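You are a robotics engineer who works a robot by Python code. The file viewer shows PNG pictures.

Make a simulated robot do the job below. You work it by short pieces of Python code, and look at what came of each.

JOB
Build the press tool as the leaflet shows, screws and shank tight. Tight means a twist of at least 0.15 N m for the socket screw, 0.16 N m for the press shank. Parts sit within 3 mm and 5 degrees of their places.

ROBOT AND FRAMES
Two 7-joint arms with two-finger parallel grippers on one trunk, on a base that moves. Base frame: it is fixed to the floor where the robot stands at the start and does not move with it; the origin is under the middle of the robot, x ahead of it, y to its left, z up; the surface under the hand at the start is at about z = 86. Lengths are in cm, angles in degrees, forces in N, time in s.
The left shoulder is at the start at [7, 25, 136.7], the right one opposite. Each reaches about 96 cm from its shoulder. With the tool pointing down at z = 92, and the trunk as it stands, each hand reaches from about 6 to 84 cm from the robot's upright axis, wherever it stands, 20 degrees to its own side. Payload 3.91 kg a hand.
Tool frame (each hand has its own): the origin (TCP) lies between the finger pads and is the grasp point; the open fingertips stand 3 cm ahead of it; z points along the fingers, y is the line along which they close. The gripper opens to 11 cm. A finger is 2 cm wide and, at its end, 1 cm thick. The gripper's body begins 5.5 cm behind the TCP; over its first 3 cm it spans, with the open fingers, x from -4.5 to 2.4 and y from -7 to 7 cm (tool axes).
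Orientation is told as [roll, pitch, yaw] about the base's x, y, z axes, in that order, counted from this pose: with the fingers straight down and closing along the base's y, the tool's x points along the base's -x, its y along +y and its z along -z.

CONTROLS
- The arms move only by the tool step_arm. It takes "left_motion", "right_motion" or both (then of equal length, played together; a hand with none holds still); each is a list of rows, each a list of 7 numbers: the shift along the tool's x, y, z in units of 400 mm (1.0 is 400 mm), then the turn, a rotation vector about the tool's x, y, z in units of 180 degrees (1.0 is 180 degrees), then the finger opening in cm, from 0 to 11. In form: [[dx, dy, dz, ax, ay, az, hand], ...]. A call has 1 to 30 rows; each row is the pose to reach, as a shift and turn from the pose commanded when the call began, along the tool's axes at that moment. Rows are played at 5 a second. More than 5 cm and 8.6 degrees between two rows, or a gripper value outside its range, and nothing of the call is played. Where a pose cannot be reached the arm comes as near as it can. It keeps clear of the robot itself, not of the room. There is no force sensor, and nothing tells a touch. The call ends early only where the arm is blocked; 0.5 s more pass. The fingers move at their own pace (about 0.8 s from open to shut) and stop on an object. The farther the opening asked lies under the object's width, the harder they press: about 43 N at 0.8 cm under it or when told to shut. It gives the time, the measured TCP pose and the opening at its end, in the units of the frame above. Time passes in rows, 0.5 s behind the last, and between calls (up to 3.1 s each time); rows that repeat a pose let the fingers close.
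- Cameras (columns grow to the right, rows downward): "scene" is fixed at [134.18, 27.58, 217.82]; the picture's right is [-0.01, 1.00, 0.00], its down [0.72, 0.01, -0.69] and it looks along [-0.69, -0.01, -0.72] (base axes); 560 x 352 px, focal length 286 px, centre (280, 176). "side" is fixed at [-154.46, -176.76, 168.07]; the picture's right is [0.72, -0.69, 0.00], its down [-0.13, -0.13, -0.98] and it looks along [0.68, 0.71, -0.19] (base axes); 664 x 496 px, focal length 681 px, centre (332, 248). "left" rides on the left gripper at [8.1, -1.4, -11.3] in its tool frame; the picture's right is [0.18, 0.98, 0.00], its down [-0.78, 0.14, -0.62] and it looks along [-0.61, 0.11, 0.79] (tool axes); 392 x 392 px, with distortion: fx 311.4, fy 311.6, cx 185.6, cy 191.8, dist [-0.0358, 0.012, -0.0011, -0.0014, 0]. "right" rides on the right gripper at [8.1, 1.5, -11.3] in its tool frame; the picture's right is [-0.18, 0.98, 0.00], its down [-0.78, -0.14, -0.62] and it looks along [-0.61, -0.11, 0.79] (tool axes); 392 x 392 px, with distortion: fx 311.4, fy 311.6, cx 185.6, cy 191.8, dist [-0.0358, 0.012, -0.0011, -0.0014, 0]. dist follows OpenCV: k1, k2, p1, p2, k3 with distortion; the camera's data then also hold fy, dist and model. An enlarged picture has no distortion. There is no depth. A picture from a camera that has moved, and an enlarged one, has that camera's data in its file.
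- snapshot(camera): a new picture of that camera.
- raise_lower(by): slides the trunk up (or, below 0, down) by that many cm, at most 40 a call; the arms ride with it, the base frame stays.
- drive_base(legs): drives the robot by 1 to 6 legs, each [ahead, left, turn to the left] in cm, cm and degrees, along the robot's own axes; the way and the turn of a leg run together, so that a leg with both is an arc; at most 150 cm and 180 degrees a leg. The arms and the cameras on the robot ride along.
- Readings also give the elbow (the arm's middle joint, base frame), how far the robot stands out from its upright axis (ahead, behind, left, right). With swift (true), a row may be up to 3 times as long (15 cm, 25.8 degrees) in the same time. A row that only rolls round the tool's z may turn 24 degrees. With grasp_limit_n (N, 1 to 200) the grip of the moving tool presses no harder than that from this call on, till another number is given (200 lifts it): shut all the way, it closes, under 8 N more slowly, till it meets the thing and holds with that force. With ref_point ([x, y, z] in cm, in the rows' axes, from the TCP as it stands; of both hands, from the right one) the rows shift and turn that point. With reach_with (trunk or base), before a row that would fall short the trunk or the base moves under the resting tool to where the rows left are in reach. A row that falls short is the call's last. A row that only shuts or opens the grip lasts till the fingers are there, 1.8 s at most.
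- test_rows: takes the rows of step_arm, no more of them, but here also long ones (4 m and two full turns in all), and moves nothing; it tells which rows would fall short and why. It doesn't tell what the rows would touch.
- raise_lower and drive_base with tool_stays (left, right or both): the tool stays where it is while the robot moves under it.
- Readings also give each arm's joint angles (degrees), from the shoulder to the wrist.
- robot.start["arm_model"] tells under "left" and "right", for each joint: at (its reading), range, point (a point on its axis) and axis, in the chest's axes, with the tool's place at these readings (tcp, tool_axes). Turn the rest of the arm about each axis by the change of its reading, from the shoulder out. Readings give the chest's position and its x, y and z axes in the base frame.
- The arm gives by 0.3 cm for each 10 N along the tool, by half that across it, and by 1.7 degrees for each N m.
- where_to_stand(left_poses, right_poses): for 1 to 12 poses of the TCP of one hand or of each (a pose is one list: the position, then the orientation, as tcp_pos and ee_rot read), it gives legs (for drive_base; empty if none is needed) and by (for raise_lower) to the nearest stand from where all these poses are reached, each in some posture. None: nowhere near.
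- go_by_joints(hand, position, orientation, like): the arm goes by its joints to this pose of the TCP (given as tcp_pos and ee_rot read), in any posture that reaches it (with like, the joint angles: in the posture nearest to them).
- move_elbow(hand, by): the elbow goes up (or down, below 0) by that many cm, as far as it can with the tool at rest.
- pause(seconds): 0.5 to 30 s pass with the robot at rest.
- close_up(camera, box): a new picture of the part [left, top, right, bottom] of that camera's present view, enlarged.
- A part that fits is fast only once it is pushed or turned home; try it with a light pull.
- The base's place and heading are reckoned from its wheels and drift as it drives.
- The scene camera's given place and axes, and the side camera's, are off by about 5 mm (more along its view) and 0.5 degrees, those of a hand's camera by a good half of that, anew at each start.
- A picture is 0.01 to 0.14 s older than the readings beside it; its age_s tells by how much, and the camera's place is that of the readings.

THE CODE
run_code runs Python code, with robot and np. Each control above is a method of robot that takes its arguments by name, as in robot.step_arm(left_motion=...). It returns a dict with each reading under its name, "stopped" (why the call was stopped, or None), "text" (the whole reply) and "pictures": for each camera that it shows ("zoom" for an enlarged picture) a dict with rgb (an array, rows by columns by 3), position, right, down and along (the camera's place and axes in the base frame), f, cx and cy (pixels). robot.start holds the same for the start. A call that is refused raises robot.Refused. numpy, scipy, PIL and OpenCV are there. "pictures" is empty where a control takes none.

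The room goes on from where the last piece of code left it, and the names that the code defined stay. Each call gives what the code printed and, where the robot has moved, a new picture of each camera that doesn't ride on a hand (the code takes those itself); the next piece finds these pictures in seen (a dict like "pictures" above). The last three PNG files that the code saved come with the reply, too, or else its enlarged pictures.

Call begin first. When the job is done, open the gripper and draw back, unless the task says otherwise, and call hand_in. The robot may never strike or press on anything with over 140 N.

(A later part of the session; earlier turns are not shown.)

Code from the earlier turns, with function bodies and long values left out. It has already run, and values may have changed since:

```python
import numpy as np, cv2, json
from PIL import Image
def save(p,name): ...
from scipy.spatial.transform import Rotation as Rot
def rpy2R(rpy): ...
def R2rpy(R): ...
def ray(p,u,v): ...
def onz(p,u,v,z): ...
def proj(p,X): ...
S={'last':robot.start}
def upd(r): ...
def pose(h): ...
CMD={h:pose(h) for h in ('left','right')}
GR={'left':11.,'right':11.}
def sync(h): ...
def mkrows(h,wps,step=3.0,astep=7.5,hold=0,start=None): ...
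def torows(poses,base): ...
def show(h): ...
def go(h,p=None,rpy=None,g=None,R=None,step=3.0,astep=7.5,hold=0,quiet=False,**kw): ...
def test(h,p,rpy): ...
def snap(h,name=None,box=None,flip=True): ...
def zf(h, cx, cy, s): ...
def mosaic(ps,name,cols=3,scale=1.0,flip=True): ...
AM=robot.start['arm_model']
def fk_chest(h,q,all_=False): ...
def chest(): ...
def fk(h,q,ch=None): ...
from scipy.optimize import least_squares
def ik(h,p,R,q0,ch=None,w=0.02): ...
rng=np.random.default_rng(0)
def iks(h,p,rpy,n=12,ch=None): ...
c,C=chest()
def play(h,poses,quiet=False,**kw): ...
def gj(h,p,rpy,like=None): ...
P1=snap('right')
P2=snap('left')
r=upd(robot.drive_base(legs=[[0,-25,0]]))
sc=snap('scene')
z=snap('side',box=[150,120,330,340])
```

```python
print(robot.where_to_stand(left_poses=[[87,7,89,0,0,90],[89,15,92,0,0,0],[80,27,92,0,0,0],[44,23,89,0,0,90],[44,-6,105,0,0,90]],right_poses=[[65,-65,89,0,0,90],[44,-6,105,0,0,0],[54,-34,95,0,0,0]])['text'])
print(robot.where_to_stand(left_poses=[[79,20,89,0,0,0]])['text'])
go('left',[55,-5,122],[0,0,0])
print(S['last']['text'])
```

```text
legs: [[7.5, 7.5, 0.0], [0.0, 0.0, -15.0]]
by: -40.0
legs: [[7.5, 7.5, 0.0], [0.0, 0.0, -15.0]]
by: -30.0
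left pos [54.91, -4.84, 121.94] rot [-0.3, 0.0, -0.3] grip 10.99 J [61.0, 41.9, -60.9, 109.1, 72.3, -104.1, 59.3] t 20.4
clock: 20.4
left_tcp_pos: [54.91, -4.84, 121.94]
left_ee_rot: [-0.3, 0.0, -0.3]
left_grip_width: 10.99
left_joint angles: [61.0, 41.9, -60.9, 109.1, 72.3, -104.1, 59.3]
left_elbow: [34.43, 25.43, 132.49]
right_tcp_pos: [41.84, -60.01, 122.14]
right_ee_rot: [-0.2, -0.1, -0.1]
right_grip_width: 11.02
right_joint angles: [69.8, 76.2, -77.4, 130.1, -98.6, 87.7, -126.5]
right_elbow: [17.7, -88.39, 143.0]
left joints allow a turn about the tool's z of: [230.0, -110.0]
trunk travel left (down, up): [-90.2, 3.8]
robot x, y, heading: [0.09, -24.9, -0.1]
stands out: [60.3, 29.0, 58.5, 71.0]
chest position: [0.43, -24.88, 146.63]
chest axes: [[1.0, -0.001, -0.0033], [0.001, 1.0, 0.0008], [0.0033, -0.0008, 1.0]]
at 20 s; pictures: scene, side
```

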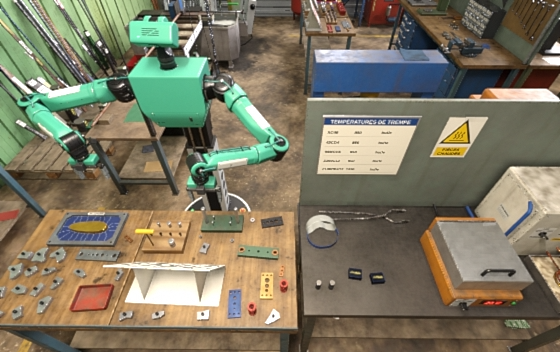

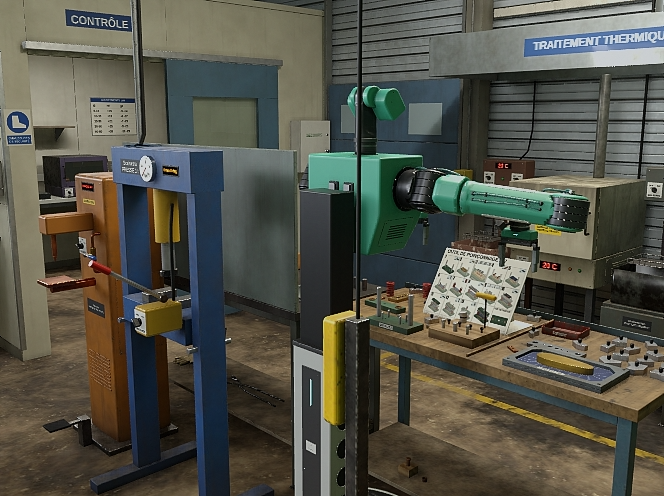

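```python
import time
def elb():
    e=np.array(S['last']['left_elbow']); d=np.hypot(max(abs(e[0]-32)-1,0),max(39-e[1],0)); return e,round(float(d),1)
VIEWS=[]
def view(h,p,rpy,**kw):
    go(h,p,rpy,quiet=True,**kw); pic=snap(h); pic['hand']=h; pic['tcp']=pose(h); VIEWS.append(pic); print(len(VIEWS)-1,h,S['last'][h+'_tcp_pos'],S['last'][h+'_ee_rot'],S['last'][h+'_joint angles'],elb()); return pic
A=[view('left',[42,-2,112],[0,0,0])]
A.append(view('left',[42,8,112],[0,0,0]))
mosaic(A,'c.png',2,1.6)
```

```text
0 left [41.98, -1.74, 112.0] [-0.3, -0.1, -0.3] [49.1, 55.5, -70.5, 127.2, 63.2, -90.6, 67.3] (array([ 25.83,  31.67, 131.36]), 9.0)
1 left [42.03, 8.32, 111.88] [-0.4, 0.0, -0.3] [46.1, 70.0, -67.5, 125.4, 67.5, -82.1, 53.8] (array([ 18.85,  37.14, 136.6 ]), 12.3)
at 24 s; pictures: scene, side, c.png
```

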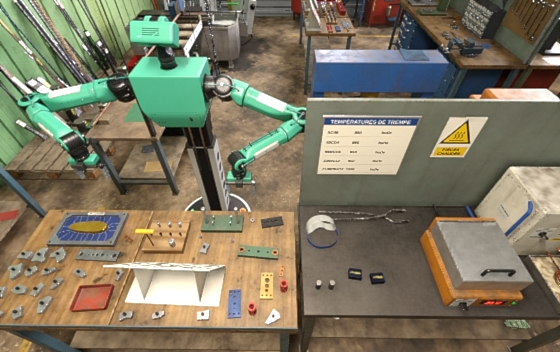

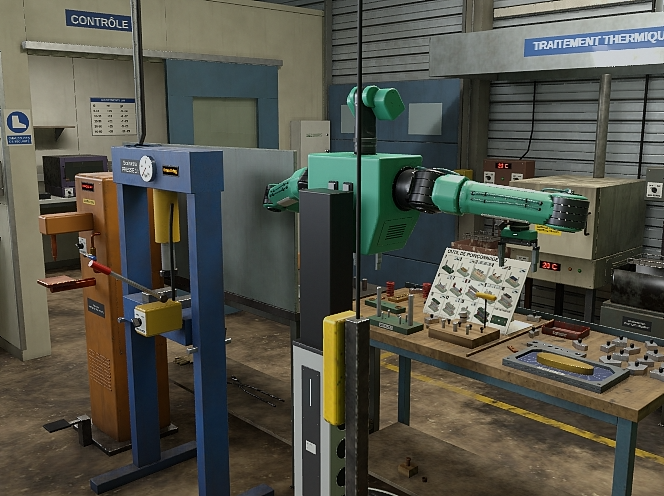

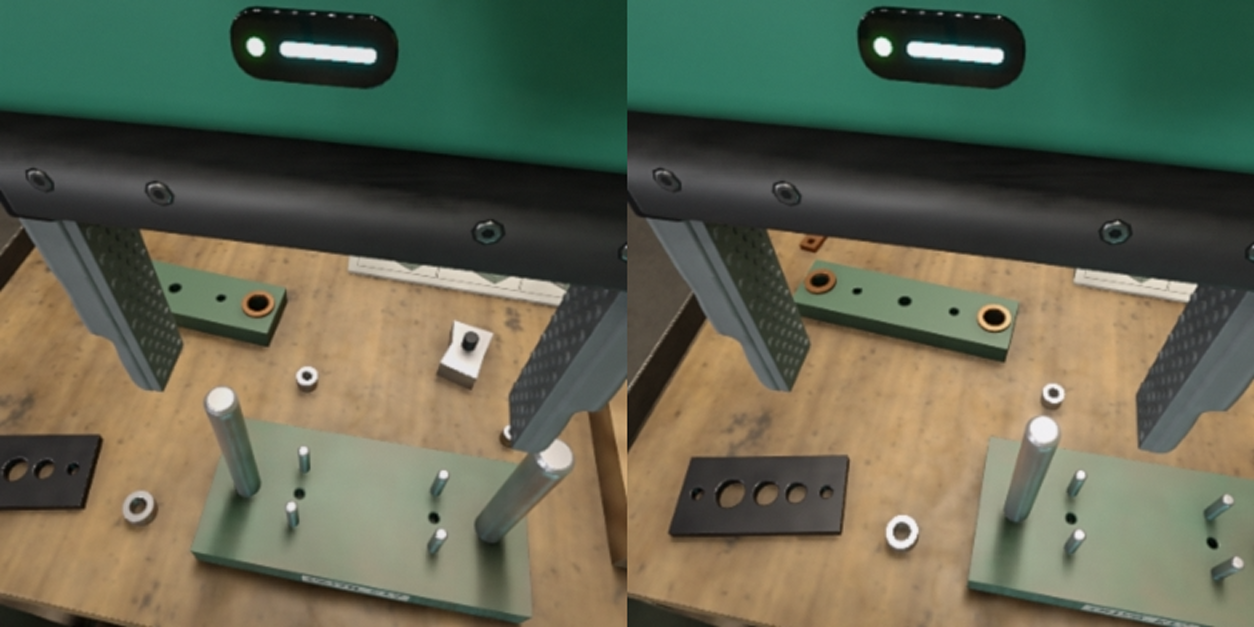

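```python
z=snap('side',box=[300,300,664,496]); Image.fromarray(cv2.resize(np.clip(z['rgb']*1.8,0,255).astype(np.uint8),None,fx=1.5,fy=1.5)).save('a.png')
z=snap('scene',box=[130,140,300,250]); Image.fromarray(cv2.resize(z['rgb'],None,fx=1.5,fy=1.5)).save('b.png')
z=snap('scene',box=[0,290,320,352]); Image.fromarray(cv2.resize(z['rgb'],None,fx=1.5,fy=1.5)).save('c.png')
print(S['last']['text'])
```

```text
clock: 23.6
left_tcp_pos: [42.03, 8.32, 111.88]
left_ee_rot: [-0.4, 0.0, -0.3]
left_grip_width: 10.99
left_joint angles: [46.1, 70.0, -67.5, 125.4, 67.5, -82.1, 53.8]
left_elbow: [18.85, 37.14, 136.6]
right_tcp_pos: [41.86, -59.78, 122.08]
right_ee_rot: [-0.3, -0.1, -0.1]
right_grip_width: 11.02
right_joint angles: [69.7, 76.1, -77.4, 129.9, -98.6, 87.7, -126.5]
right_elbow: [17.7, -88.39, 143.0]
left joints allow a turn about the tool's z of: [230.0, -120.0]
trunk travel left (down, up): [-90.2, 3.8]
robot x, y, heading: [0.1, -24.9, -0.1]
stands out: [47.4, 29.0, 69.8, 70.9]
chest position: [0.23, -24.91, 146.66]
chest axes: [[1.0, -0.0011, -0.0025], [0.0011, 1.0, 0.0], [0.0025, 0.0, 1.0]]
at 24 s; pictures: a.png, b.png, c.png
```

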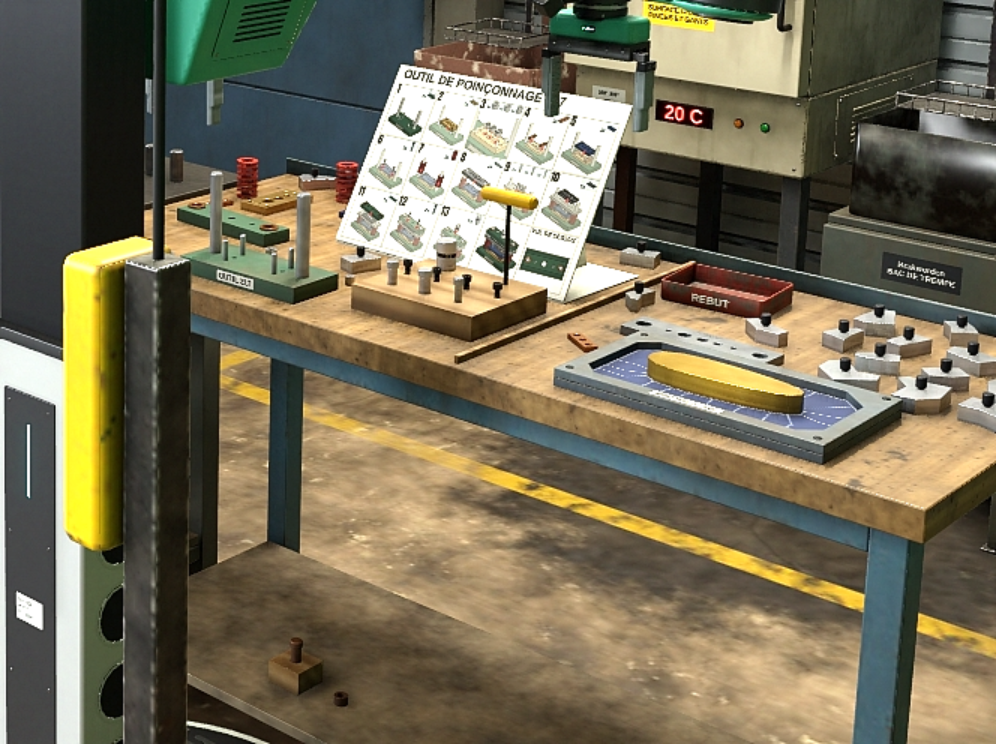

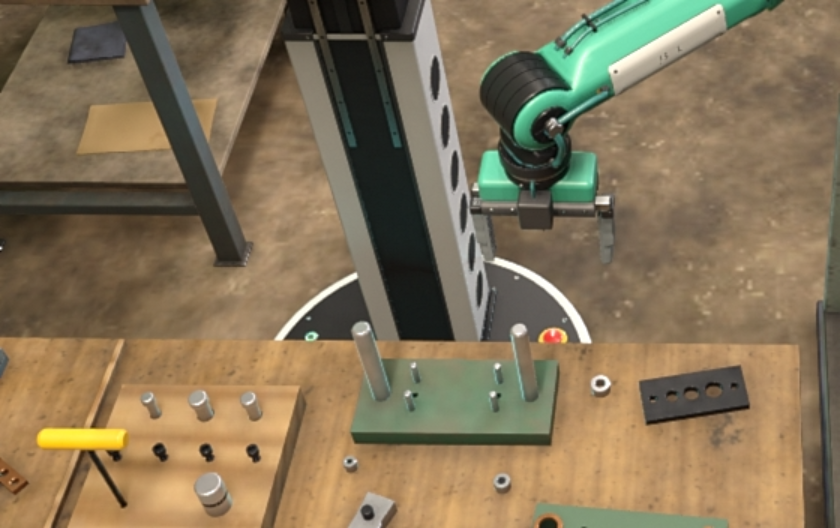

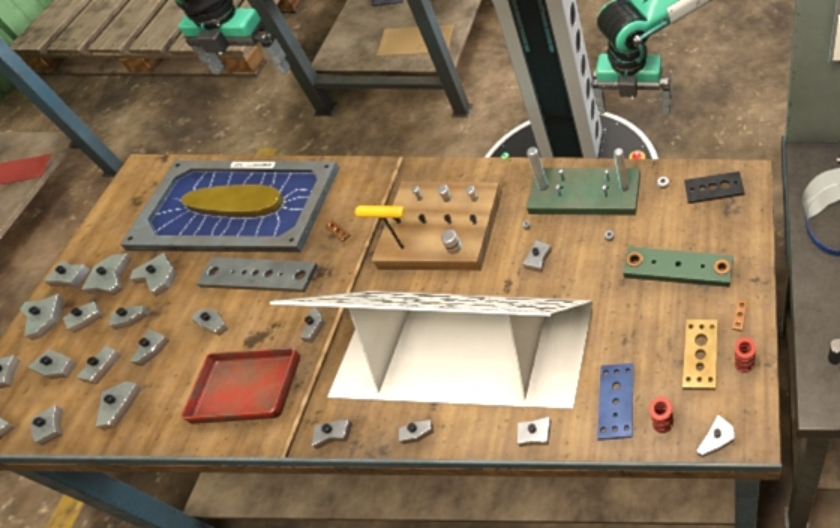

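```python
go('left',[42,-2,114],[0,0,0])
r=upd(robot.drive_base(legs=[[3,-6,0]])); sync('left'); sync('right'); print(r['text'])
VIEWS=[]
for p,rpy in [([48,5,112],[0,0,0]),([50,5,112],[0,0,-30]),([52,5,112],[0,0,-60]),([54,8,112],[0,0,-90]),([52,0,112],[0,0,-110])]:
    view('left',p,rpy)
mosaic(VIEWS,'c.png',3,1.0)
print(S['last']['text'])
```

```text
left pos [42.09, -1.82, 113.87] rot [-0.3, 0.0, -0.3] grip 10.99 J [50.6, 55.6, -69.2, 128.3, 65.5, -92.5, 67.8] t 25.3
clock: 27.0
left_tcp_pos: [44.99, -7.8, 113.86]
left_ee_rot: [-0.3, 0.0, -0.4]
left_grip_width: 10.99
left_joint angles: [50.7, 55.7, -69.2, 128.4, 65.5, -92.6, 67.9]
left_elbow: [29.26, 26.18, 131.84]
right_tcp_pos: [44.81, -66.02, 122.2]
right_ee_rot: [-0.2, 0.0, -0.2]
right_grip_width: 11.02
right_joint angles: [69.8, 76.2, -77.4, 130.1, -98.5, 87.8, -126.5]
right_elbow: [20.59, -94.25, 143.06]
trunk travel left (down, up): [-90.1, 3.9]
robot x, y, heading: [3.34, -30.94, -0.3]
stands out: [47.3, 29.0, 64.5, 71.1]
chest position: [3.34, -31.05, 146.55]
chest axes: [[1.0, -0.0017, -0.0031], [0.0018, 1.0, 0.0013], [0.0031, -0.0013, 1.0]]
0 left [48.07, 5.03, 111.97] [-0.1, 0.0, 0.2] [47.3, 69.8, -66.1, 119.8, 69.7, -82.4, 48.6] (array([ 21.59,  31.16, 136.89]), 12.2)
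1 left [50.0, 5.12, 112.0] [0.0, 0.1, -29.6] [51.2, 68.3, -69.1, 116.6, 70.8, -82.1, 17.4] (array([ 22.93,  30.68, 136.75]), 11.6)
2 left [51.92, 5.03, 112.09] [-0.2, 0.0, -59.9] [53.3, 66.2, -70.0, 113.3, 71.6, -82.7, -14.2] (array([ 24.45,  30.15, 136.51]), 11.0)
3 left [53.92, 7.96, 112.1] [-0.2, -0.4, -90.1] [54.8, 67.2, -70.5, 108.4, 73.6, -81.4, -49.9] (array([ 24.3 ,  30.23, 137.07]), 11.0)
4 left [51.97, 0.1, 112.07] [0.1, -0.1, -109.9] [56.8, 61.1, -74.0, 115.1, 70.1, -84.2, -57.1] (array([ 27.59,  27.92, 135.34]), 11.6)
clock: 34.9
left_tcp_pos: [51.97, 0.1, 112.07]
left_ee_rot: [0.1, -0.1, -109.9]
left_grip_width: 10.99
left_joint angles: [56.8, 61.1, -74.0, 115.1, 70.1, -84.2, -57.1]
left_elbow: [27.59, 27.92, 135.34]
right_tcp_pos: [44.72, -65.81, 122.15]
right_ee_rot: [-0.3, -0.1, -0.1]
right_grip_width: 11.02
right_joint angles: [69.9, 76.2, -77.3, 130.1, -98.4, 87.9, -126.5]
right_elbow: [20.78, -94.1, 143.17]
left joints allow a turn about the tool's z of: [110.0, -250.0]
trunk travel left (down, up): [-90.1, 3.9]
robot x, y, heading: [3.32, -30.9, -0.3]
stands out: [56.0, 29.0, 66.9, 70.9]
chest position: [3.32, -30.94, 146.38]
chest axes: [[1.0, -0.0013, -0.003], [0.0013, 1.0, 0.0005], [0.003, -0.0005, 1.0]]
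at 35 s; pictures: scene, side, c.png
```

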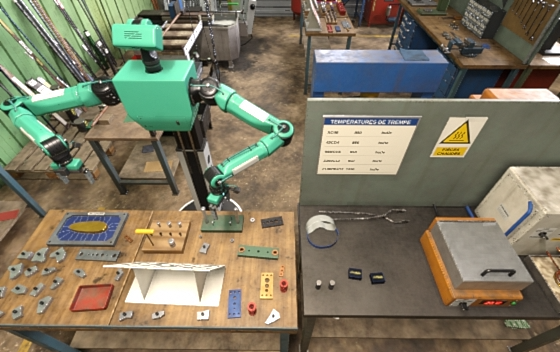

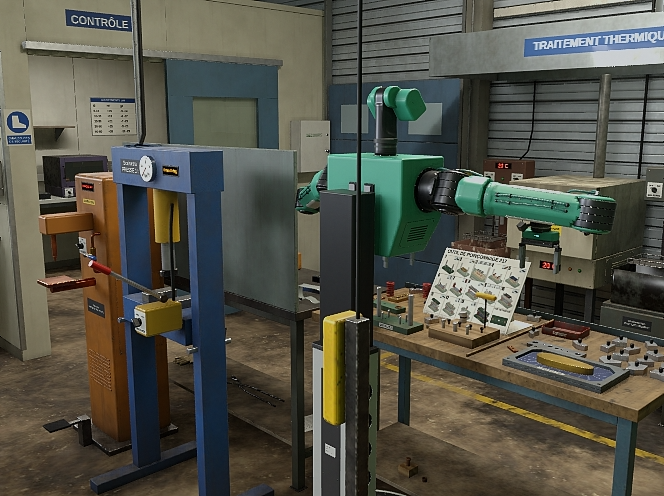

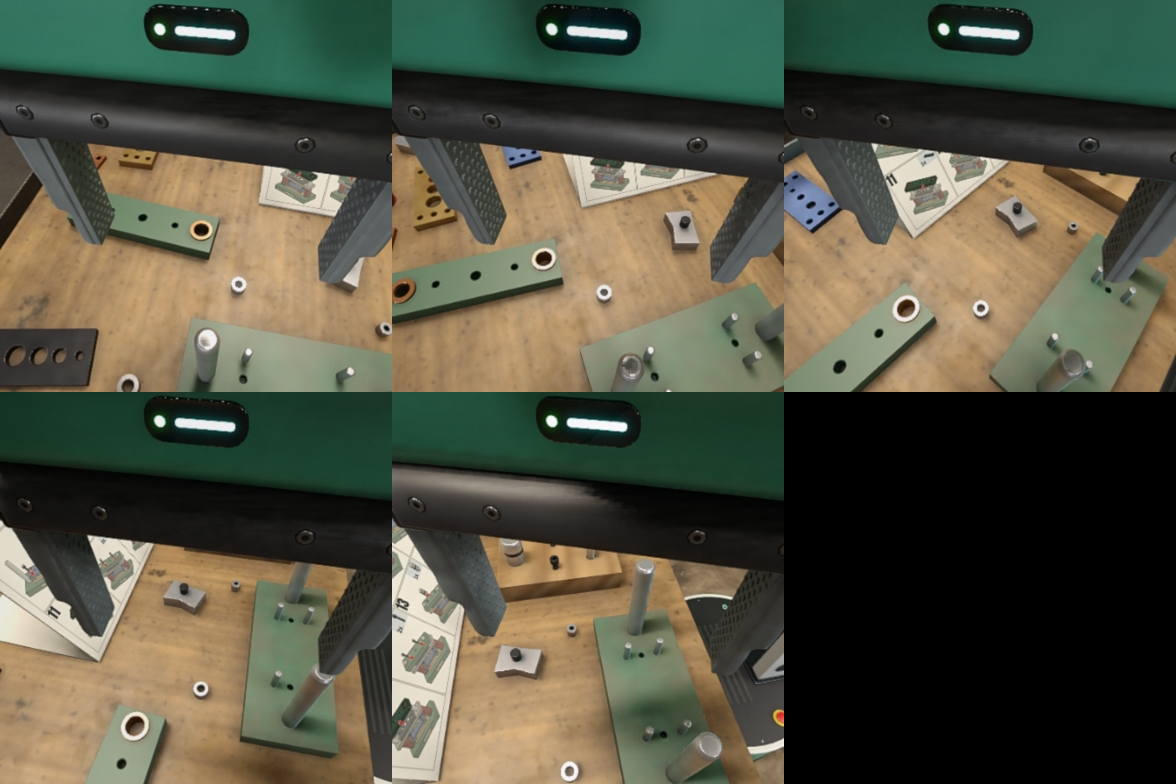

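```python
for p,rpy in [([56,3,112],[0,0,-145]),([58,4,110],[0,0,-180]),([55,6,110],[0,0,-120]),([54,10,104],[0,0,-75]),([52,10,104],[0,0,-20]),([50,4,110],[0,0,30]),([50,0,110],[0,0,60]),([52,-3,110],[0,0,90]),([50,2,110],[0,12,40]),([54,4,110],[0,15,0]),([50,0,108],[15,0,0]),([50,8,108],[-15,-10,0])]:
    view('left',p,rpy)
mosaic(VIEWS[5:],'c.png',4,0.8)
```

```text
5 left [56.07, 3.0, 112.02] [0.0, -0.4, -144.8] [59.7, 60.5, -75.0, 107.0, 72.9, -83.1, -99.1] (array([ 28.85,  28.15, 136.15]), 11.1)
6 left [57.98, 4.12, 110.06] [0.2, -0.1, 179.9] [61.7, 59.2, -78.7, 102.0, 73.3, -79.9, -137.2] (array([ 29.57,  27.45, 136.22]), 11.6)
7 left [54.86, 6.18, 110.03] [0.2, -0.3, -119.5] [56.4, 63.8, -74.4, 106.4, 71.9, -79.7, -77.3] (array([ 26.66,  29.26, 136.26]), 10.7)
8 left [53.97, 10.06, 104.11] [-0.3, -0.3, -74.7] [47.9, 65.0, -72.0, 101.0, 69.2, -73.0, -38.3] (array([ 24.29,  29.56, 134.45]), 11.6)
9 left [51.83, 10.16, 104.26] [-0.4, -0.2, -20.0] [43.7, 67.0, -68.6, 104.6, 67.7, -73.0, 17.7] (array([ 22.41,  30.36, 134.5 ]), 12.2)
10 left [49.84, 4.05, 110.19] [0.1, 0.0, 30.0] [44.8, 65.5, -63.9, 115.8, 67.2, -83.2, 77.5] (array([ 23.29,  29.76, 134.07]), 12.0)
11 left [49.86, 0.11, 110.13] [0.2, 0.1, 60.0] [43.0, 60.0, -61.3, 117.1, 64.6, -87.9, 111.8] (array([ 25.23,  27.94, 131.27]), 12.5)
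12 left [51.8, -3.01, 110.1] [0.2, -0.1, 90.2] [43.5, 53.9, -59.7, 114.3, 62.9, -91.8, 143.0] (array([ 27.9 ,  25.37, 129.17]), 14.0)
13 left [50.09, 2.09, 110.17] [-0.4, 11.9, 39.9] [43.7, 62.2, -60.4, 110.2, 78.7, -86.2, 82.6] (array([ 24.76,  28.67, 132.43]), 12.1)
14 left [53.87, 4.13, 110.01] [0.1, 14.9, 0.2] [50.6, 55.9, -64.2, 99.8, 77.4, -97.1, 40.3] (array([ 28.8 ,  26.47, 132.  ]), 12.7)
15 left [49.9, 0.15, 107.91] [14.9, -0.1, 0.1] [48.9, 54.7, -72.5, 115.6, 54.2, -97.3, 58.7] (array([ 28.97,  25.85, 130.91]), 13.3)
16 left [49.9, 8.14, 108.01] [-15.3, -10.2, 0.2] [37.6, 76.7, -63.6, 113.2, 76.9, -54.5, 32.6] (array([ 17.54,  32.43, 138.76]), 15.0)
at 55 s; pictures: scene, side, c.png
```

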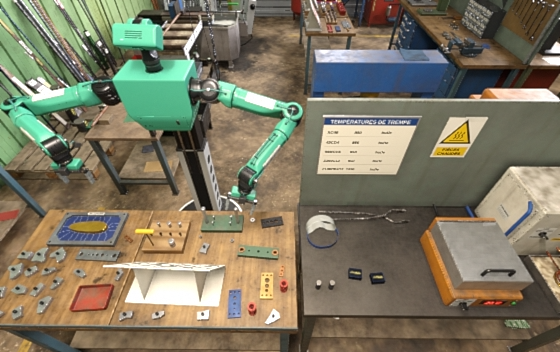

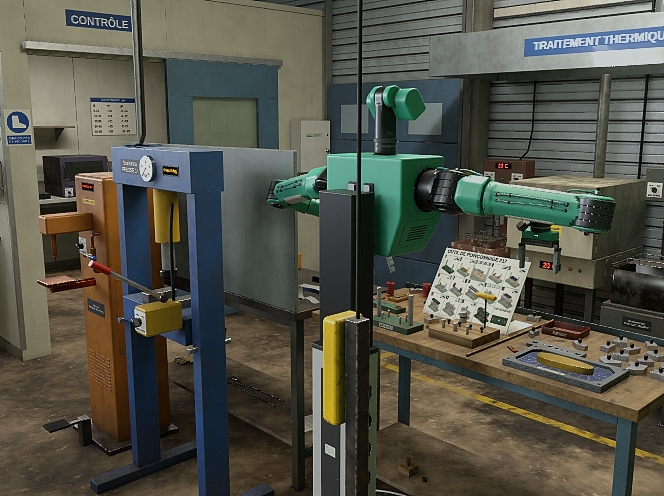

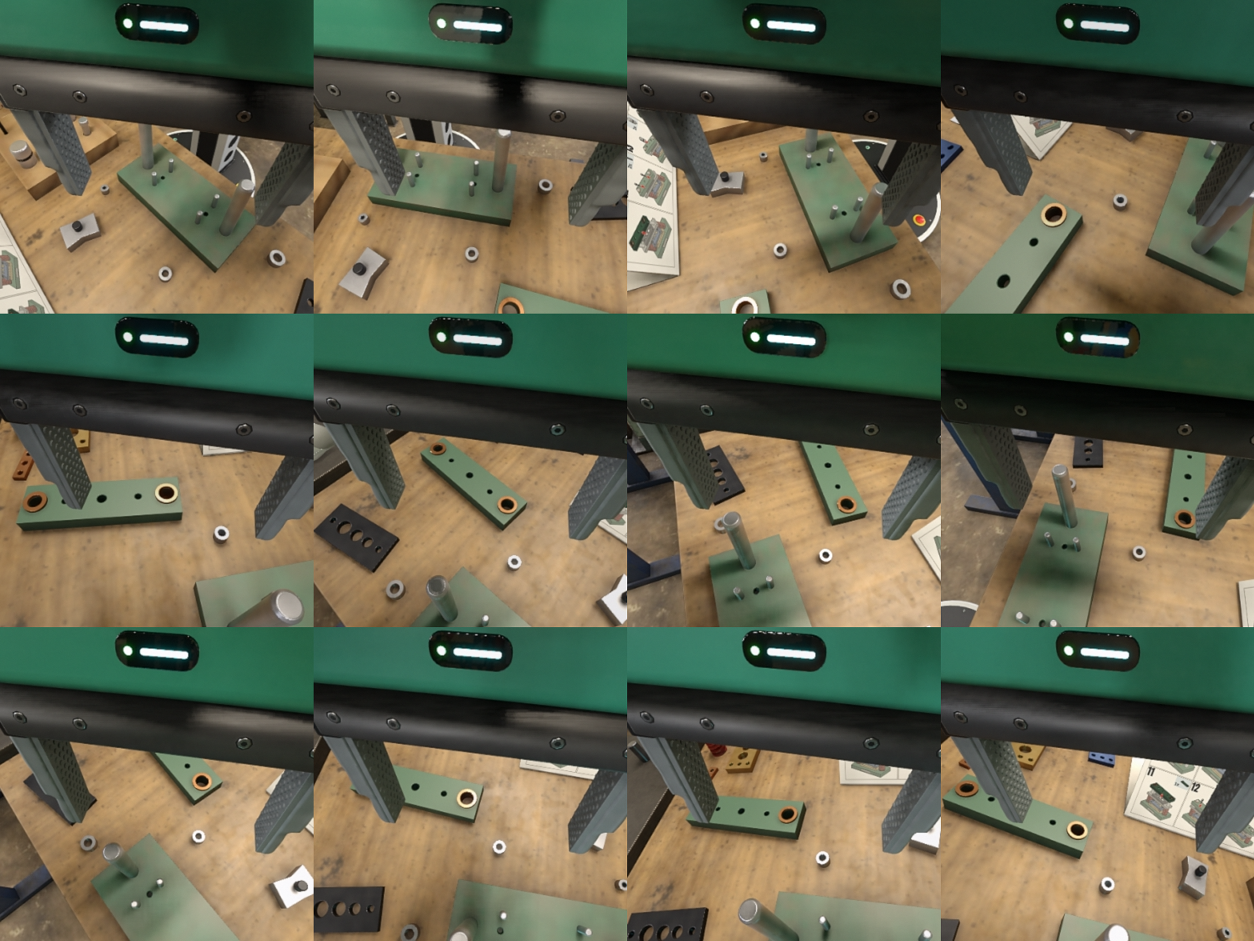

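```python
go('left',[56,18,114],[0,0,0]); print(elb())
n0=len(VIEWS)
go('right',[50,-45,118],[0,0,0])
for p,rpy in [([48,-18,112],[0,0,0]),([48,-18,112],[0,0,30]),([50,-16,112],[0,0,60]),([50,-16,112],[0,0,90]),([52,-16,112],[0,0,120]),([54,-14,112],[0,0,150])]:
    view('right',p,rpy)
mosaic(VIEWS[n0:],'c.png',3,1.0)
print(S['last']['text'])
```

```text
left pos [55.8, 18.09, 114.12] rot [-0.3, 0.2, 0.5] grip 10.99 J [49.6, 71.9, -60.2, 98.9, 77.3, -82.8, 25.0] t 56.4
(array([ 21.27,  31.83, 138.52]), 12.1)
right pos [49.98, -44.46, 118.0] rot [-0.5, 0.0, 0.0] grip 11.02 J [69.7, 40.6, -81.8, 119.8, -106.1, 93.4, -102.3] t 58.5
17 right [47.88, -17.88, 111.89] [-0.2, -0.1, -0.1] [65.8, 1.7, -88.2, 94.0, -114.3, 92.7, -88.7] (array([ 21.34,  31.9 , 138.69]), 12.0)
18 right [47.89, -17.89, 111.88] [0.0, 0.1, 30.2] [69.3, 1.8, -91.8, 94.1, -111.0, 89.1, -117.5] (array([ 21.34,  31.9 , 138.69]), 12.0)
19 right [49.68, -15.99, 111.81] [0.1, -0.1, 60.0] [72.1, -0.9, -93.7, 88.7, -108.1, 86.1, -149.4] (array([ 21.41,  31.78, 138.88]), 12.0)
STOPPED None
clock: 66.3
left_tcp_pos: [55.86, 18.1, 114.01]
left_ee_rot: [-0.2, 0.2, 0.3]
left_grip_width: 10.99
left_joint angles: [50.3, 72.1, -61.3, 99.3, 77.2, -82.4, 25.4]
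left_elbow: [21.48, 31.92, 138.88]
right_tcp_pos: [49.91, -16.0, 111.83]
right_ee_rot: [0.1, 0.0, 85.3]
right_grip_width: 11.02
right_joint angles: [85.1, -3.6, -108.4, 88.3, -94.8, 71.8, -171.9]
right_elbow: [49.67, -51.45, 142.72]
right hand out of reach, approached as far as the arm can: row 4 (row 4: joint 7 at its end (1 is at the shoulder); short by 0.0 cm and 5.0 degrees)
right joints allow a turn about the tool's z of: [350.0, 0.0]
trunk travel left (down, up): [-90.1, 3.9]
robot x, y, heading: [3.32, -30.9, -0.3]
stands out: [58.1, 29.0, 70.3, 31.0]
chest position: [3.39, -30.39, 146.81]
chest axes: [[1.0, -0.0016, -0.0038], [0.0016, 1.0, -0.0018], [0.0038, 0.0018, 1.0]]
Traceback (most recent call last):
  File "code17", line 6, in <module>
    view('right',p,rpy)
    ~~~~^^^^^^^^^^^^^^^
  File "code13", line 8, in view
    go(h,p,rpy,quiet=True,**kw); pic=snap(h); pic['hand']=h; pic['tcp']=pose(h); VIEWS.append(pic); print(len(VIEWS)-1,h,S['last'][h+'_tcp_pos'],S['last'][h+'_ee_rot'],S['last'][h+'_joint angles'],elb()); return pic
    ~~^^^^^^^^^^^^^^^^^^^^^^^^^
  File "code3", line 43, in go
    return play(h,mkrows(h,[(p,R,g)],step,astep,hold),quiet=quiet,**kw)
  File "code10", line 10, in play
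    raise RuntimeError('move fell short')
RuntimeError: move fell short
at 66 s; pictures: scene, side
```

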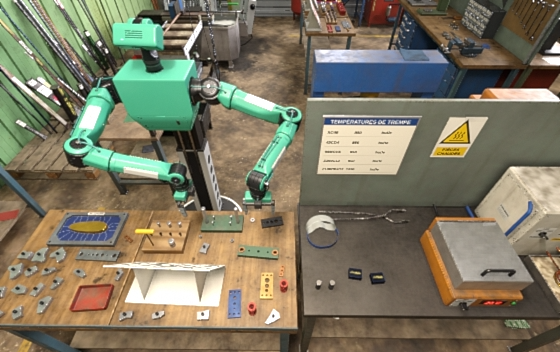

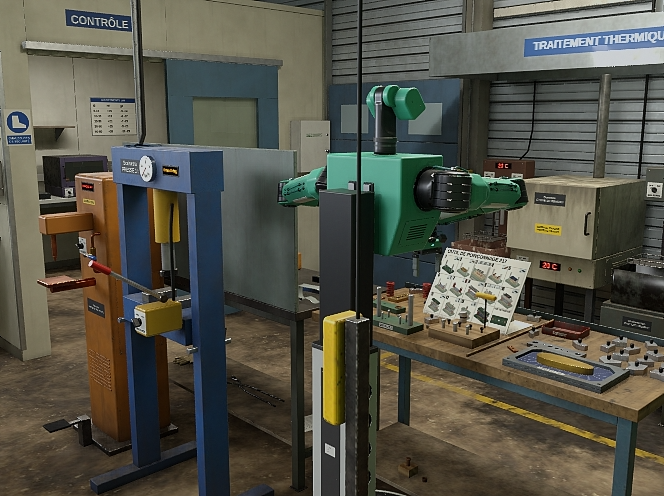

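```python
for p,rpy in [([50,-18,110],[0,0,75]),([48,-14,108],[0,0,-30]),([50,-10,110],[0,0,-60]),([52,-8,110],[0,0,-90]),([54,-10,110],[0,0,-125]),([56,-14,110],[0,0,-160]),([56,-16,108],[0,0,-200]),([54,-16,108],[0,0,-120]),([52,-18,106],[0,0,-40]),([50,-20,110],[0,12,0]),([48,-20,108],[12,0,10]),([48,-12,108],[-12,0,0])]:
    view('right',p,rpy)
mosaic(VIEWS[n0:],'c.png',5,0.7)
```

```text
20 right [49.82, -17.95, 109.99] [-0.1, 0.3, 75.1] [83.8, -1.4, -109.8, 89.9, -96.8, 70.7, -161.6] (array([ 21.7 ,  31.77, 138.64]), 11.8)
21 right [47.87, -14.03, 107.79] [0.1, -0.1, -29.9] [77.0, -5.7, -106.0, 85.5, -102.7, 74.6, -55.4] (array([ 21.38,  31.77, 138.35]), 12.0)
22 right [49.96, -10.01, 109.9] [0.1, 0.1, -59.6] [76.5, -10.7, -102.1, 77.1, -101.3, 77.8, -29.9] (array([ 21.38,  31.77, 138.35]), 12.0)
23 right [51.92, -7.87, 109.95] [-0.2, -0.5, -90.1] [75.1, -14.2, -100.1, 69.2, -101.5, 79.3, -4.3] (array([ 21.38,  31.77, 138.35]), 12.0)
24 right [54.0, -10.1, 109.96] [0.0, -0.2, -125.1] [74.3, -11.2, -98.2, 69.8, -103.0, 80.2, 28.3] (array([ 21.41,  31.8 , 138.56]), 12.0)
25 right [56.01, -14.11, 109.92] [0.0, -0.2, -160.0] [73.4, -5.5, -96.0, 73.4, -104.9, 81.2, 60.9] (array([ 21.41,  31.8 , 138.56]), 12.0)
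26 right [55.95, -15.9, 107.97] [0.0, 0.0, 160.2] [69.9, -2.8, -94.2, 75.2, -108.9, 81.9, 99.8] (array([ 21.41,  31.8 , 138.56]), 12.0)
27 right [53.91, -15.86, 107.96] [0.1, -0.3, -119.7] [74.2, -2.9, -100.7, 78.9, -104.1, 77.6, 24.5] (array([ 21.41,  31.8 , 138.56]), 12.0)
28 right [51.91, -18.0, 106.04] [0.1, -0.2, -39.6] [76.9, -1.1, -107.5, 83.8, -102.2, 71.8, -51.5] (array([ 21.41,  31.8 , 138.56]), 12.0)
29 right [50.0, -20.04, 110.02] [0.2, 11.7, 0.2] [78.6, 2.8, -103.4, 86.5, -89.1, 76.4, -96.7] (array([ 21.41,  31.8 , 138.56]), 12.0)
30 right [47.92, -19.76, 107.91] [11.9, -0.2, 10.1] [76.7, 8.1, -106.0, 98.0, -105.1, 62.8, -96.6] (array([ 21.41,  31.8 , 138.56]), 12.0)
31 right [47.89, -12.02, 107.92] [-12.0, -0.1, 0.5] [78.4, -15.2, -109.0, 74.6, -96.8, 83.7, -87.7] (array([ 21.43,  31.65, 138.46]), 12.1)
at 87 s; pictures: scene, side, c.png
```

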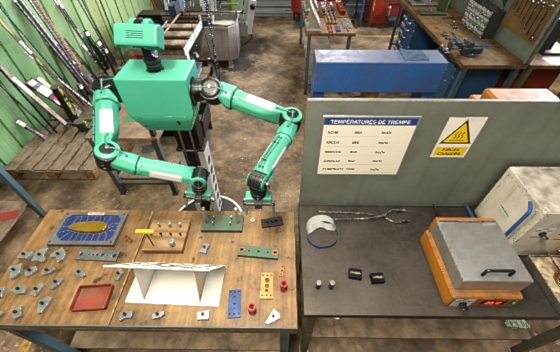

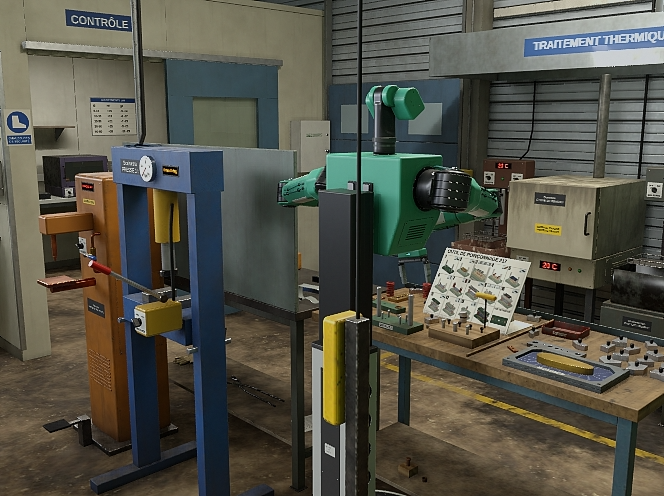

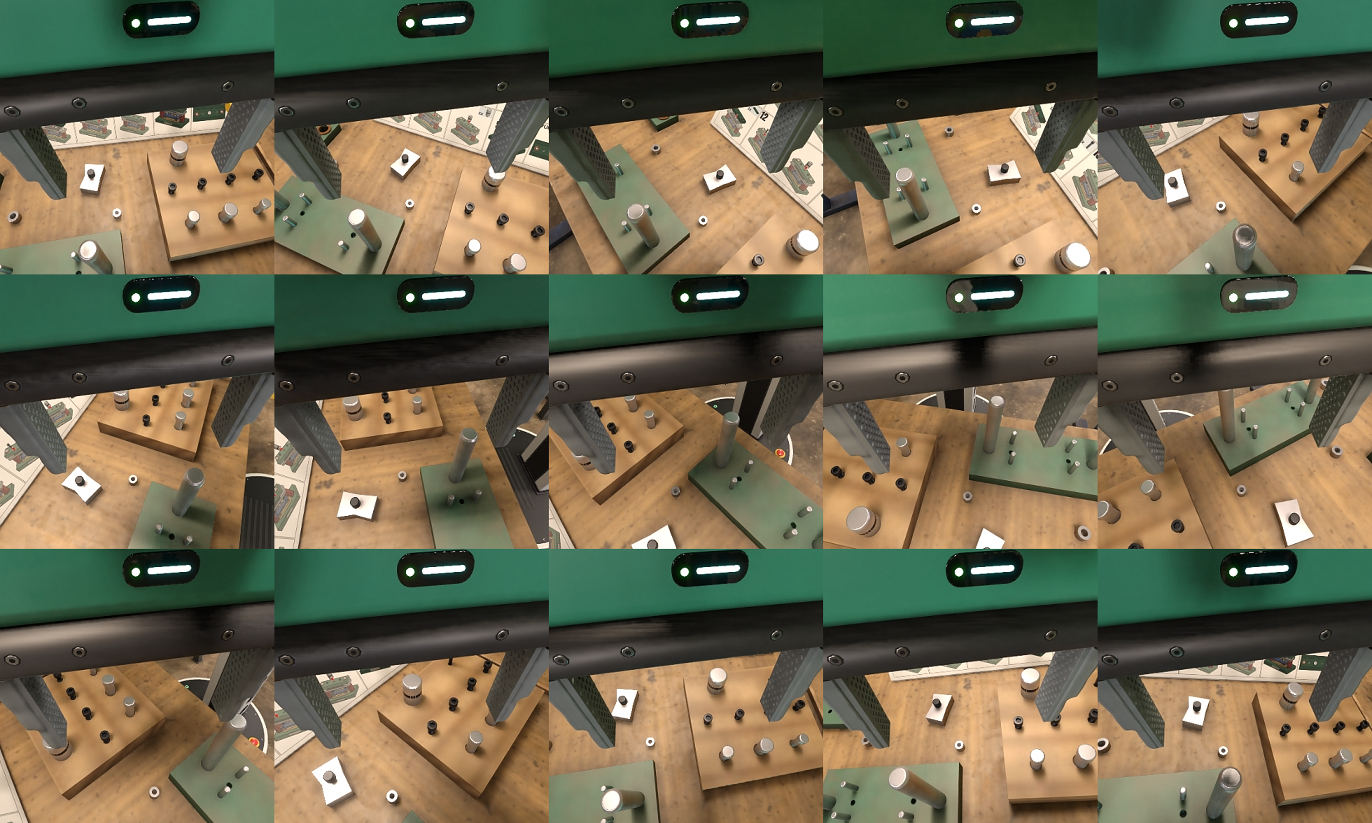

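```python
MOUNT={'left':np.zeros(6),'right':np.zeros(6)}   # rotvec (cam axes), shift (cam axes)
def camRt(p,mount=None,dv=None):
    R=np.stack([p['right'],p['down'],p['along']],1).astype(float); U,_,Vt=np.linalg.svd(R); R=U@Vt
    t=np.array(p['position'],float)
    if 'hand' in p:
        m=MOUNT[p['hand']] if mount is None else mount
        Rb=p.get('Rb',R)
        t=t+Rb@m[3:]; R=Rb@Rot.from_rotvec(m[:3]).as_matrix()@Rb.T@R
    dv=p.get('dv') if dv is None else dv
    if dv is not None:
        c=p['tcp'][0]; D=Rot.from_rotvec(dv[:3]).as_matrix(); t=c+D@(t-c)+dv[3:]; R=D@R
    return R,t
def projRt(p,R,t,X):
    c=(np.asarray(X,float)-t)@R; x=c[...,0]/c[...,2]; y=c[...,1]/c[...,2]
    if p.get('dist') is not None:
        k1,k2,p1,p2,k3=p['dist']; r2=x*x+y*y; s=1+k1*r2+k2*r2*r2
        x,y=x*s+2*p1*x*y+p2*(r2+2*x*x), y*s+p1*(r2+2*y*y)+2*p2*x*y
    return np.stack([x*p['f']+p['cx'],y*p.get('fy',p['f'])+p['cy']],-1)
def proj(p,X): return projRt(p,*camRt(p),X)
def ray(p,u,v):
    R,t=camRt(p)
    if p.get('dist') is not None:
        K=np.array([[p['f'],0,p['cx']],[0,p.get('fy',p['f']),p['cy']],[0,0,1]])
        x,y=cv2.undistortPoints(np.array([[[u,v]]],float),K,np.array(p['dist'],float))[0,0]
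    else: x=(u-p['cx'])/p['f']; y=(v-p['cy'])/p.get('fy',p['f'])
    d=R@[x,y,1]; return t,d/np.linalg.norm(d)
def ortho(p,x0,x1,y0,y1,z,res,img=None,interp=cv2.INTER_CUBIC):
    xs=x1-res*np.arange(int(round((x1-x0)/res))+1); ys=y1-res*np.arange(int(round((y1-y0)/res))+1)
    X=np.stack([*np.meshgrid(xs,ys,indexing='ij'),np.full((len(xs),len(ys)),z)],-1)
    R,t=camRt(p); uv=projRt(p,R,t,X).astype(np.float32)
    c=(X-t)@R; bad=(c[...,2]<=0)|(np.hypot(c[...,0],c[...,1])>1.3*c[...,2]); uv[bad]=-10
    return cv2.remap(p['rgb'] if img is None else img,uv[...,0],uv[...,1],interp)
def gmask(h):
    m=np.full((392,392),255,np.uint8)
    P={'left':[[(0,0),(392,0),(392,184),(0,136)],[(0,132),(95,140),(120,210),(106,250),(78,243),(0,160)],[(348,172),(392,172),(392,262),(345,288),(316,288),(313,240)]],
       'right':[[(0,0),(392,0),(392,144),(0,194)],[(0,185),(64,180),(100,245),(100,290),(70,290),(0,230)],[(328,145),(392,140),(392,198),(337,250),(308,252),(298,215)]]}[h]
    for q in P: cv2.fillPoly(m,[np.array(q,np.int32)],0)
    return np.ascontiguousarray(m[::-1,::-1])
GM={h:gmask(h) for h in('left','right')}
Z0=86.0
def matchall(search=10):
    res=0.1; x0,x1,y0,y1=37,72,-25,33
    O=[];Mk=[]
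    for p in VIEWS:
        hsv=cv2.cvtColor(p['rgb'],cv2.COLOR_RGB2HSV)
        wood=((hsv[...,0]>8)&(hsv[...,0]<22)&(hsv[...,1]>50)&(hsv[...,2]>60)&(GM[p['hand']]>0)).astype(np.uint8)*255
        wood=cv2.erode(cv2.morphologyEx(wood,cv2.MORPH_CLOSE,np.ones((3,3))),np.ones((5,5)))
        g=np.log(cv2.cvtColor(p['rgb'],cv2.COLOR_RGB2GRAY).astype(np.float32)+5)
        o=ortho(p,x0,x1,y0,y1,Z0,res,g); m=ortho(p,x0,x1,y0,y1,Z0,res,wood,cv2.INTER_NEAREST)>0
        mf=m.astype(np.float32)
        f=lambda s: cv2.GaussianBlur(o*mf,(0,0),s)/(cv2.GaussianBlur(mf,(0,0),s)+1e-4)
        O.append((f(1.0)-f(5))*mf); Mk.append(m)
    H,W=O[0].shape; hw=14; obs=[]; pts=[]
    for i in range(hw+search,H-hw-search,20):
        for j in range(hw+search,W-hw-search,20):
            X=np.array([x1-i*res,y1-j*res,Z0])
            vs=[k for k in range(len(VIEWS)) if Mk[k][i-hw:i+hw+1,j-hw:j+hw+1].mean()>0.97]
            if len(vs)<3: continue
            ref=min(vs,key=lambda k:np.linalg.norm(VIEWS[k]['position']-X))
            T=O[ref][i-hw:i+hw+1,j-hw:j+hw+1]; cur=[]
            for k in vs:
                if k==ref: cur.append((k,proj(VIEWS[k],X))); continue
                s=cv2.matchTemplate(O[k][i-hw-search:i+hw+search+1,j-hw-search:j+hw+search+1],T,cv2.TM_CCOEFF_NORMED)
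                a,b=np.unravel_index(s.argmax(),s.shape)
                if s[a,b]<0.65 or min(a,b)==0 or max(a,b)==2*search: continue
                da=0.5*(s[a-1,b]-s[a+1,b])/(s[a-1,b]-2*s[a,b]+s[a+1,b]); db=0.5*(s[a,b-1]-s[a,b+1])/(s[a,b-1]-2*s[a,b]+s[a,b+1])
                cur.append((k,proj(VIEWS[k],X-res*np.array([a+da-search,b+db-search,0]))))
            if len(cur)>=3:
                for k,uv in cur: obs.append((k,len(pts),*uv))
                pts.append(X[:2])
    return np.array(obs),np.array(pts)
obs,pts=matchall(12); print(obs.shape,pts.shape,np.bincount(obs[:,0].astype(int)))
from scipy.sparse import lil_matrix
def ba(obs,pts):
    global Z0
    nv=len(VIEWS); vi=obs[:,0].astype(int); pi=obs[:,1].astype(int)
    x=np.r_[MOUNT['left'],MOUNT['right'],Z0,np.concatenate([p.get('dv',np.zeros(6)) for p in VIEWS]),pts.ravel()]
    idx=[np.where(vi==k)[0] for k in range(nv)]
    sig=np.r_[[np.radians(0.1)]*3,[0.06]*3]
    def f(x):
        P=np.c_[x[13+6*nv:].reshape(-1,2),np.full(len(pts),x[12])]; out=np.zeros((len(obs),2))
        for k,p in enumerate(VIEWS):
            if len(idx[k])==0: continue
            R,t=camRt(p,x[:6] if p['hand']=='left' else x[6:12],x[13+6*k:19+6*k])
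            out[idx[k]]=projRt(p,R,t,P[pi[idx[k]]])-obs[idx[k],2:]
        o=out.ravel()/0.4; o=np.sign(o)*np.sqrt(2*np.log1p(o*o/2))
        return np.r_[o,(x[13:13+6*nv].reshape(-1,6)/sig).ravel(),x[:12]/np.tile([.006]*3+[.35]*3,2)]
    Sp=lil_matrix((2*len(obs)+6*nv+12,len(x)),dtype=int)
    for n in range(len(obs)):
        k=vi[n]; b=0 if VIEWS[k]['hand']=='left' else 6
        for c in [*range(b,b+6),12,*range(13+6*k,19+6*k),13+6*nv+2*pi[n],14+6*nv+2*pi[n]]: Sp[2*n,c]=1; Sp[2*n+1,c]=1
    for n in range(6*nv): Sp[2*len(obs)+n,13+n]=1
    for n in range(12): Sp[2*len(obs)+6*nv+n,n]=1
    from scipy.optimize._numdiff import approx_derivative,group_columns
    Sp=Sp.tocsr(); gr=group_columns(Sp)
    for it in range(25):
        r0=f(x); J=approx_derivative(f,x,method='2-point',abs_step=1e-6,f0=r0,sparsity=(Sp,gr))
        Hh=(J.T@J).toarray(); d=-np.linalg.solve(Hh+1e-6*np.eye(len(x)),J.T@r0); a=1
        while a>0.01 and (f(x+a*d)**2).sum()>(r0**2).sum(): a/=2
        x=x+a*d
    MOUNT['left']=x[:6].copy();MOUNT['right']=x[6:12].copy();Z0=x[12]
    for k,p in enumerate(VIEWS): p['dv']=x[13+6*k:19+6*k].copy()
    r=f(x); sd=np.sqrt(np.diag(np.linalg.inv(Hh))[:13])
    print('med res',np.median(np.abs(r[:2*len(obs)]))*0.4,'Z0',Z0,sd[12])
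    for h,b in(('left',0),('right',6)): print(h,np.degrees(MOUNT[h][:3]).round(2),MOUNT[h][3:].round(3),'sd',np.degrees(sd[b:b+3]).round(2),sd[b+3:b+6].round(3))
    dv=x[13:13+6*nv].reshape(-1,6); print('dv rms',np.degrees(dv[:,:3].std(0)).round(3),dv[:,3:].std(0).round(3))
t0=time.time(); ba(obs,pts); print(time.time()-t0)
obs,pts=matchall(5); print(obs.shape); ba(obs,pts)
```

```text
(1896, 4) (173, 2) [94 82 80 74 58 56 66 65 55 70 69 78 64 57 80 89 91 46 59 69 58 59 48 36
 36 40 42 27 36 28 47 37]
med res 0.07986186603869128 Z0 85.91743436606218 0.10233258412097512
left [-0.29 -0.08 -0.12] [ 0.245  0.103 -0.207] sd [0.04 0.06 0.07] [0.034 0.068 0.09 ]
right [-0.04  0.07 -0.43] [-0.013  0.21   0.009] sd [0.06 0.07 0.07] [0.043 0.074 0.089]
dv rms [0.046 0.048 0.043] [0.036 0.044 0.046]
7.293734788894653
(1964, 4)
med res 0.06865403599947391 Z0 85.90991771955329 0.10221364041459348
left [-0.28 -0.13 -0.09] [ 0.27   0.111 -0.202] sd [0.04 0.06 0.07] [0.034 0.067 0.089]
right [-0.06  0.08 -0.4 ] [-0.028  0.186  0.009] sd [0.06 0.07 0.07] [0.041 0.073 0.089]
dv rms [0.042 0.046 0.045] [0.039 0.046 0.051]
at 87 s; pictures: none, as the robot has not moved
```

```python
def snap(h,name=None,box=None,flip=True):
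    r=robot.snapshot(camera=h) if box is None else robot.close_up(camera=h,box=box)
    p=list(r['pictures'].values())[0]
    if h in('left','right'):
        p['hand']=h; p['tcp']=pose(h)
    if name:
        im=p['rgb']
        if flip and h in('left','right'): im=im[::-1,::-1]
        Image.fromarray(np.ascontiguousarray(im)).save(name)
    return p
def zoomat(h,X,size,base=None):
    b=base or snap(h); uv=proj(b,np.array(X,float)); d=(np.array(X)-camRt(b)[1])@camRt(b)[0][:,2]
    s=int(np.clip(round(size*b['f']/d),65,392))
    l=int(np.clip(round(uv[0]-s/2),0,392-s)); t=int(np.clip(round(uv[1]-s/2),0,392-s))
    return snap(h,box=[l,t,l+s,t+s])
def oview(p,c,half,z,res=None,grid=1.0,marks=(),gain=1.0):
    hx,hy=(half,half) if np.isscalar(half) else half
    res=res or max(hx,hy)*2/600
    x0,x1,y0,y1=c[0]-hx,c[0]+hx,c[1]-hy,c[1]+hy
    im=ortho(p,x0,x1,y0,y1,z,res).copy()
    if gain!=1: im=np.clip(im*float(gain),0,255).astype(np.uint8)
    if grid:
        for x in np.arange(np.ceil(x0/grid)*grid,x1,grid):
            r=int(round((x1-x)/res)); cv2.line(im,(0,r),(10,r),(255,255,0),1); cv2.putText(im,'%g'%round(x,2),(12,r+4),0,0.4,(255,255,0),1)
            for y in np.arange(np.ceil(y0/grid)*grid,y1,grid): cv2.circle(im,(int(round((y1-y)/res)),r),1,(0,255,255),-1)
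        for y in np.arange(np.ceil(y0/grid)*grid,y1,grid):
            r=int(round((y1-y)/res)); cv2.line(im,(r,0),(r,10),(255,255,0),1); cv2.putText(im,'%g'%round(y,2),(r-10,22),0,0.4,(255,255,0),1)
    for (x,y,r) in marks:
        cv2.circle(im,(int(round((y1-y)/res*16)),int(round((x1-x)/res*16))),int(round(r/res*16)),(255,0,255),1,cv2.LINE_AA,4)
    return im
def tri(obs):
    A=np.zeros((3,3));b=np.zeros(3)
    for p,u,v in obs:
        o,d=ray(p,u,v); M=np.eye(3)-np.outer(d,d); A+=M; b+=M@o
    X=np.linalg.solve(A,b); return X
def sv(ims,name='a.png',cols=None):
    if not isinstance(ims,list): ims=[ims]
    H=max(i.shape[0] for i in ims);W=max(i.shape[1] for i in ims)
    ims=[np.pad(i,((0,H-i.shape[0]),(0,W-i.shape[1]),(0,0))) for i in ims]
    mosaic(ims,name,cols or len(ims))
go('right',[37,-6,108],[0,0,0])
b=snap('right'); z=zoomat('right',[43,-6,88],20,b); print({k:v for k,v in z.items() if k!='rgb'},b['along'])
mosaic([b,z],'a.png',2,1.5)
sv([oview(z,(43,-6),(7,12),88.0,grid=2,res=0.025)],'b.png')
sv([oview(VIEWS[6],(43,-6),(7,12),88.0,grid=2,res=0.025)],'c.png')
```

```text
right pos [36.81, -5.95, 107.99] rot [-0.4, 0.1, 0.3] grip 11.02 J [75.1, -19.3, -108.4, 84.7, -103.3, 76.0, -72.3] t 88.4
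{'position': array([ 28.81,  -4.51, 119.24]), 'right': array([ 0.1734,  0.9848, -0.0044]), 'down': array([ 0.777 , -0.134 ,  0.6151]), 'along': array([ 0.6052, -0.1101, -0.7884]), 'f': 645.3, 'cx': 172.4, 'cy': 355.9, 'age_s': 0.024, 'hand': 'right', 'tcp': (array([ 36.81,  -5.95, 107.99]), array([[-0.99998477, -0.00524802, -0.00170871],
       [-0.00523596,  0.99996186, -0.0069903 ],
       [ 0.00174533, -0.00698125, -0.99997411]]))} [ 0.6052 -0.1101 -0.7884]
at 88 s; pictures: scene, side, a.png, b.png, c.png
```

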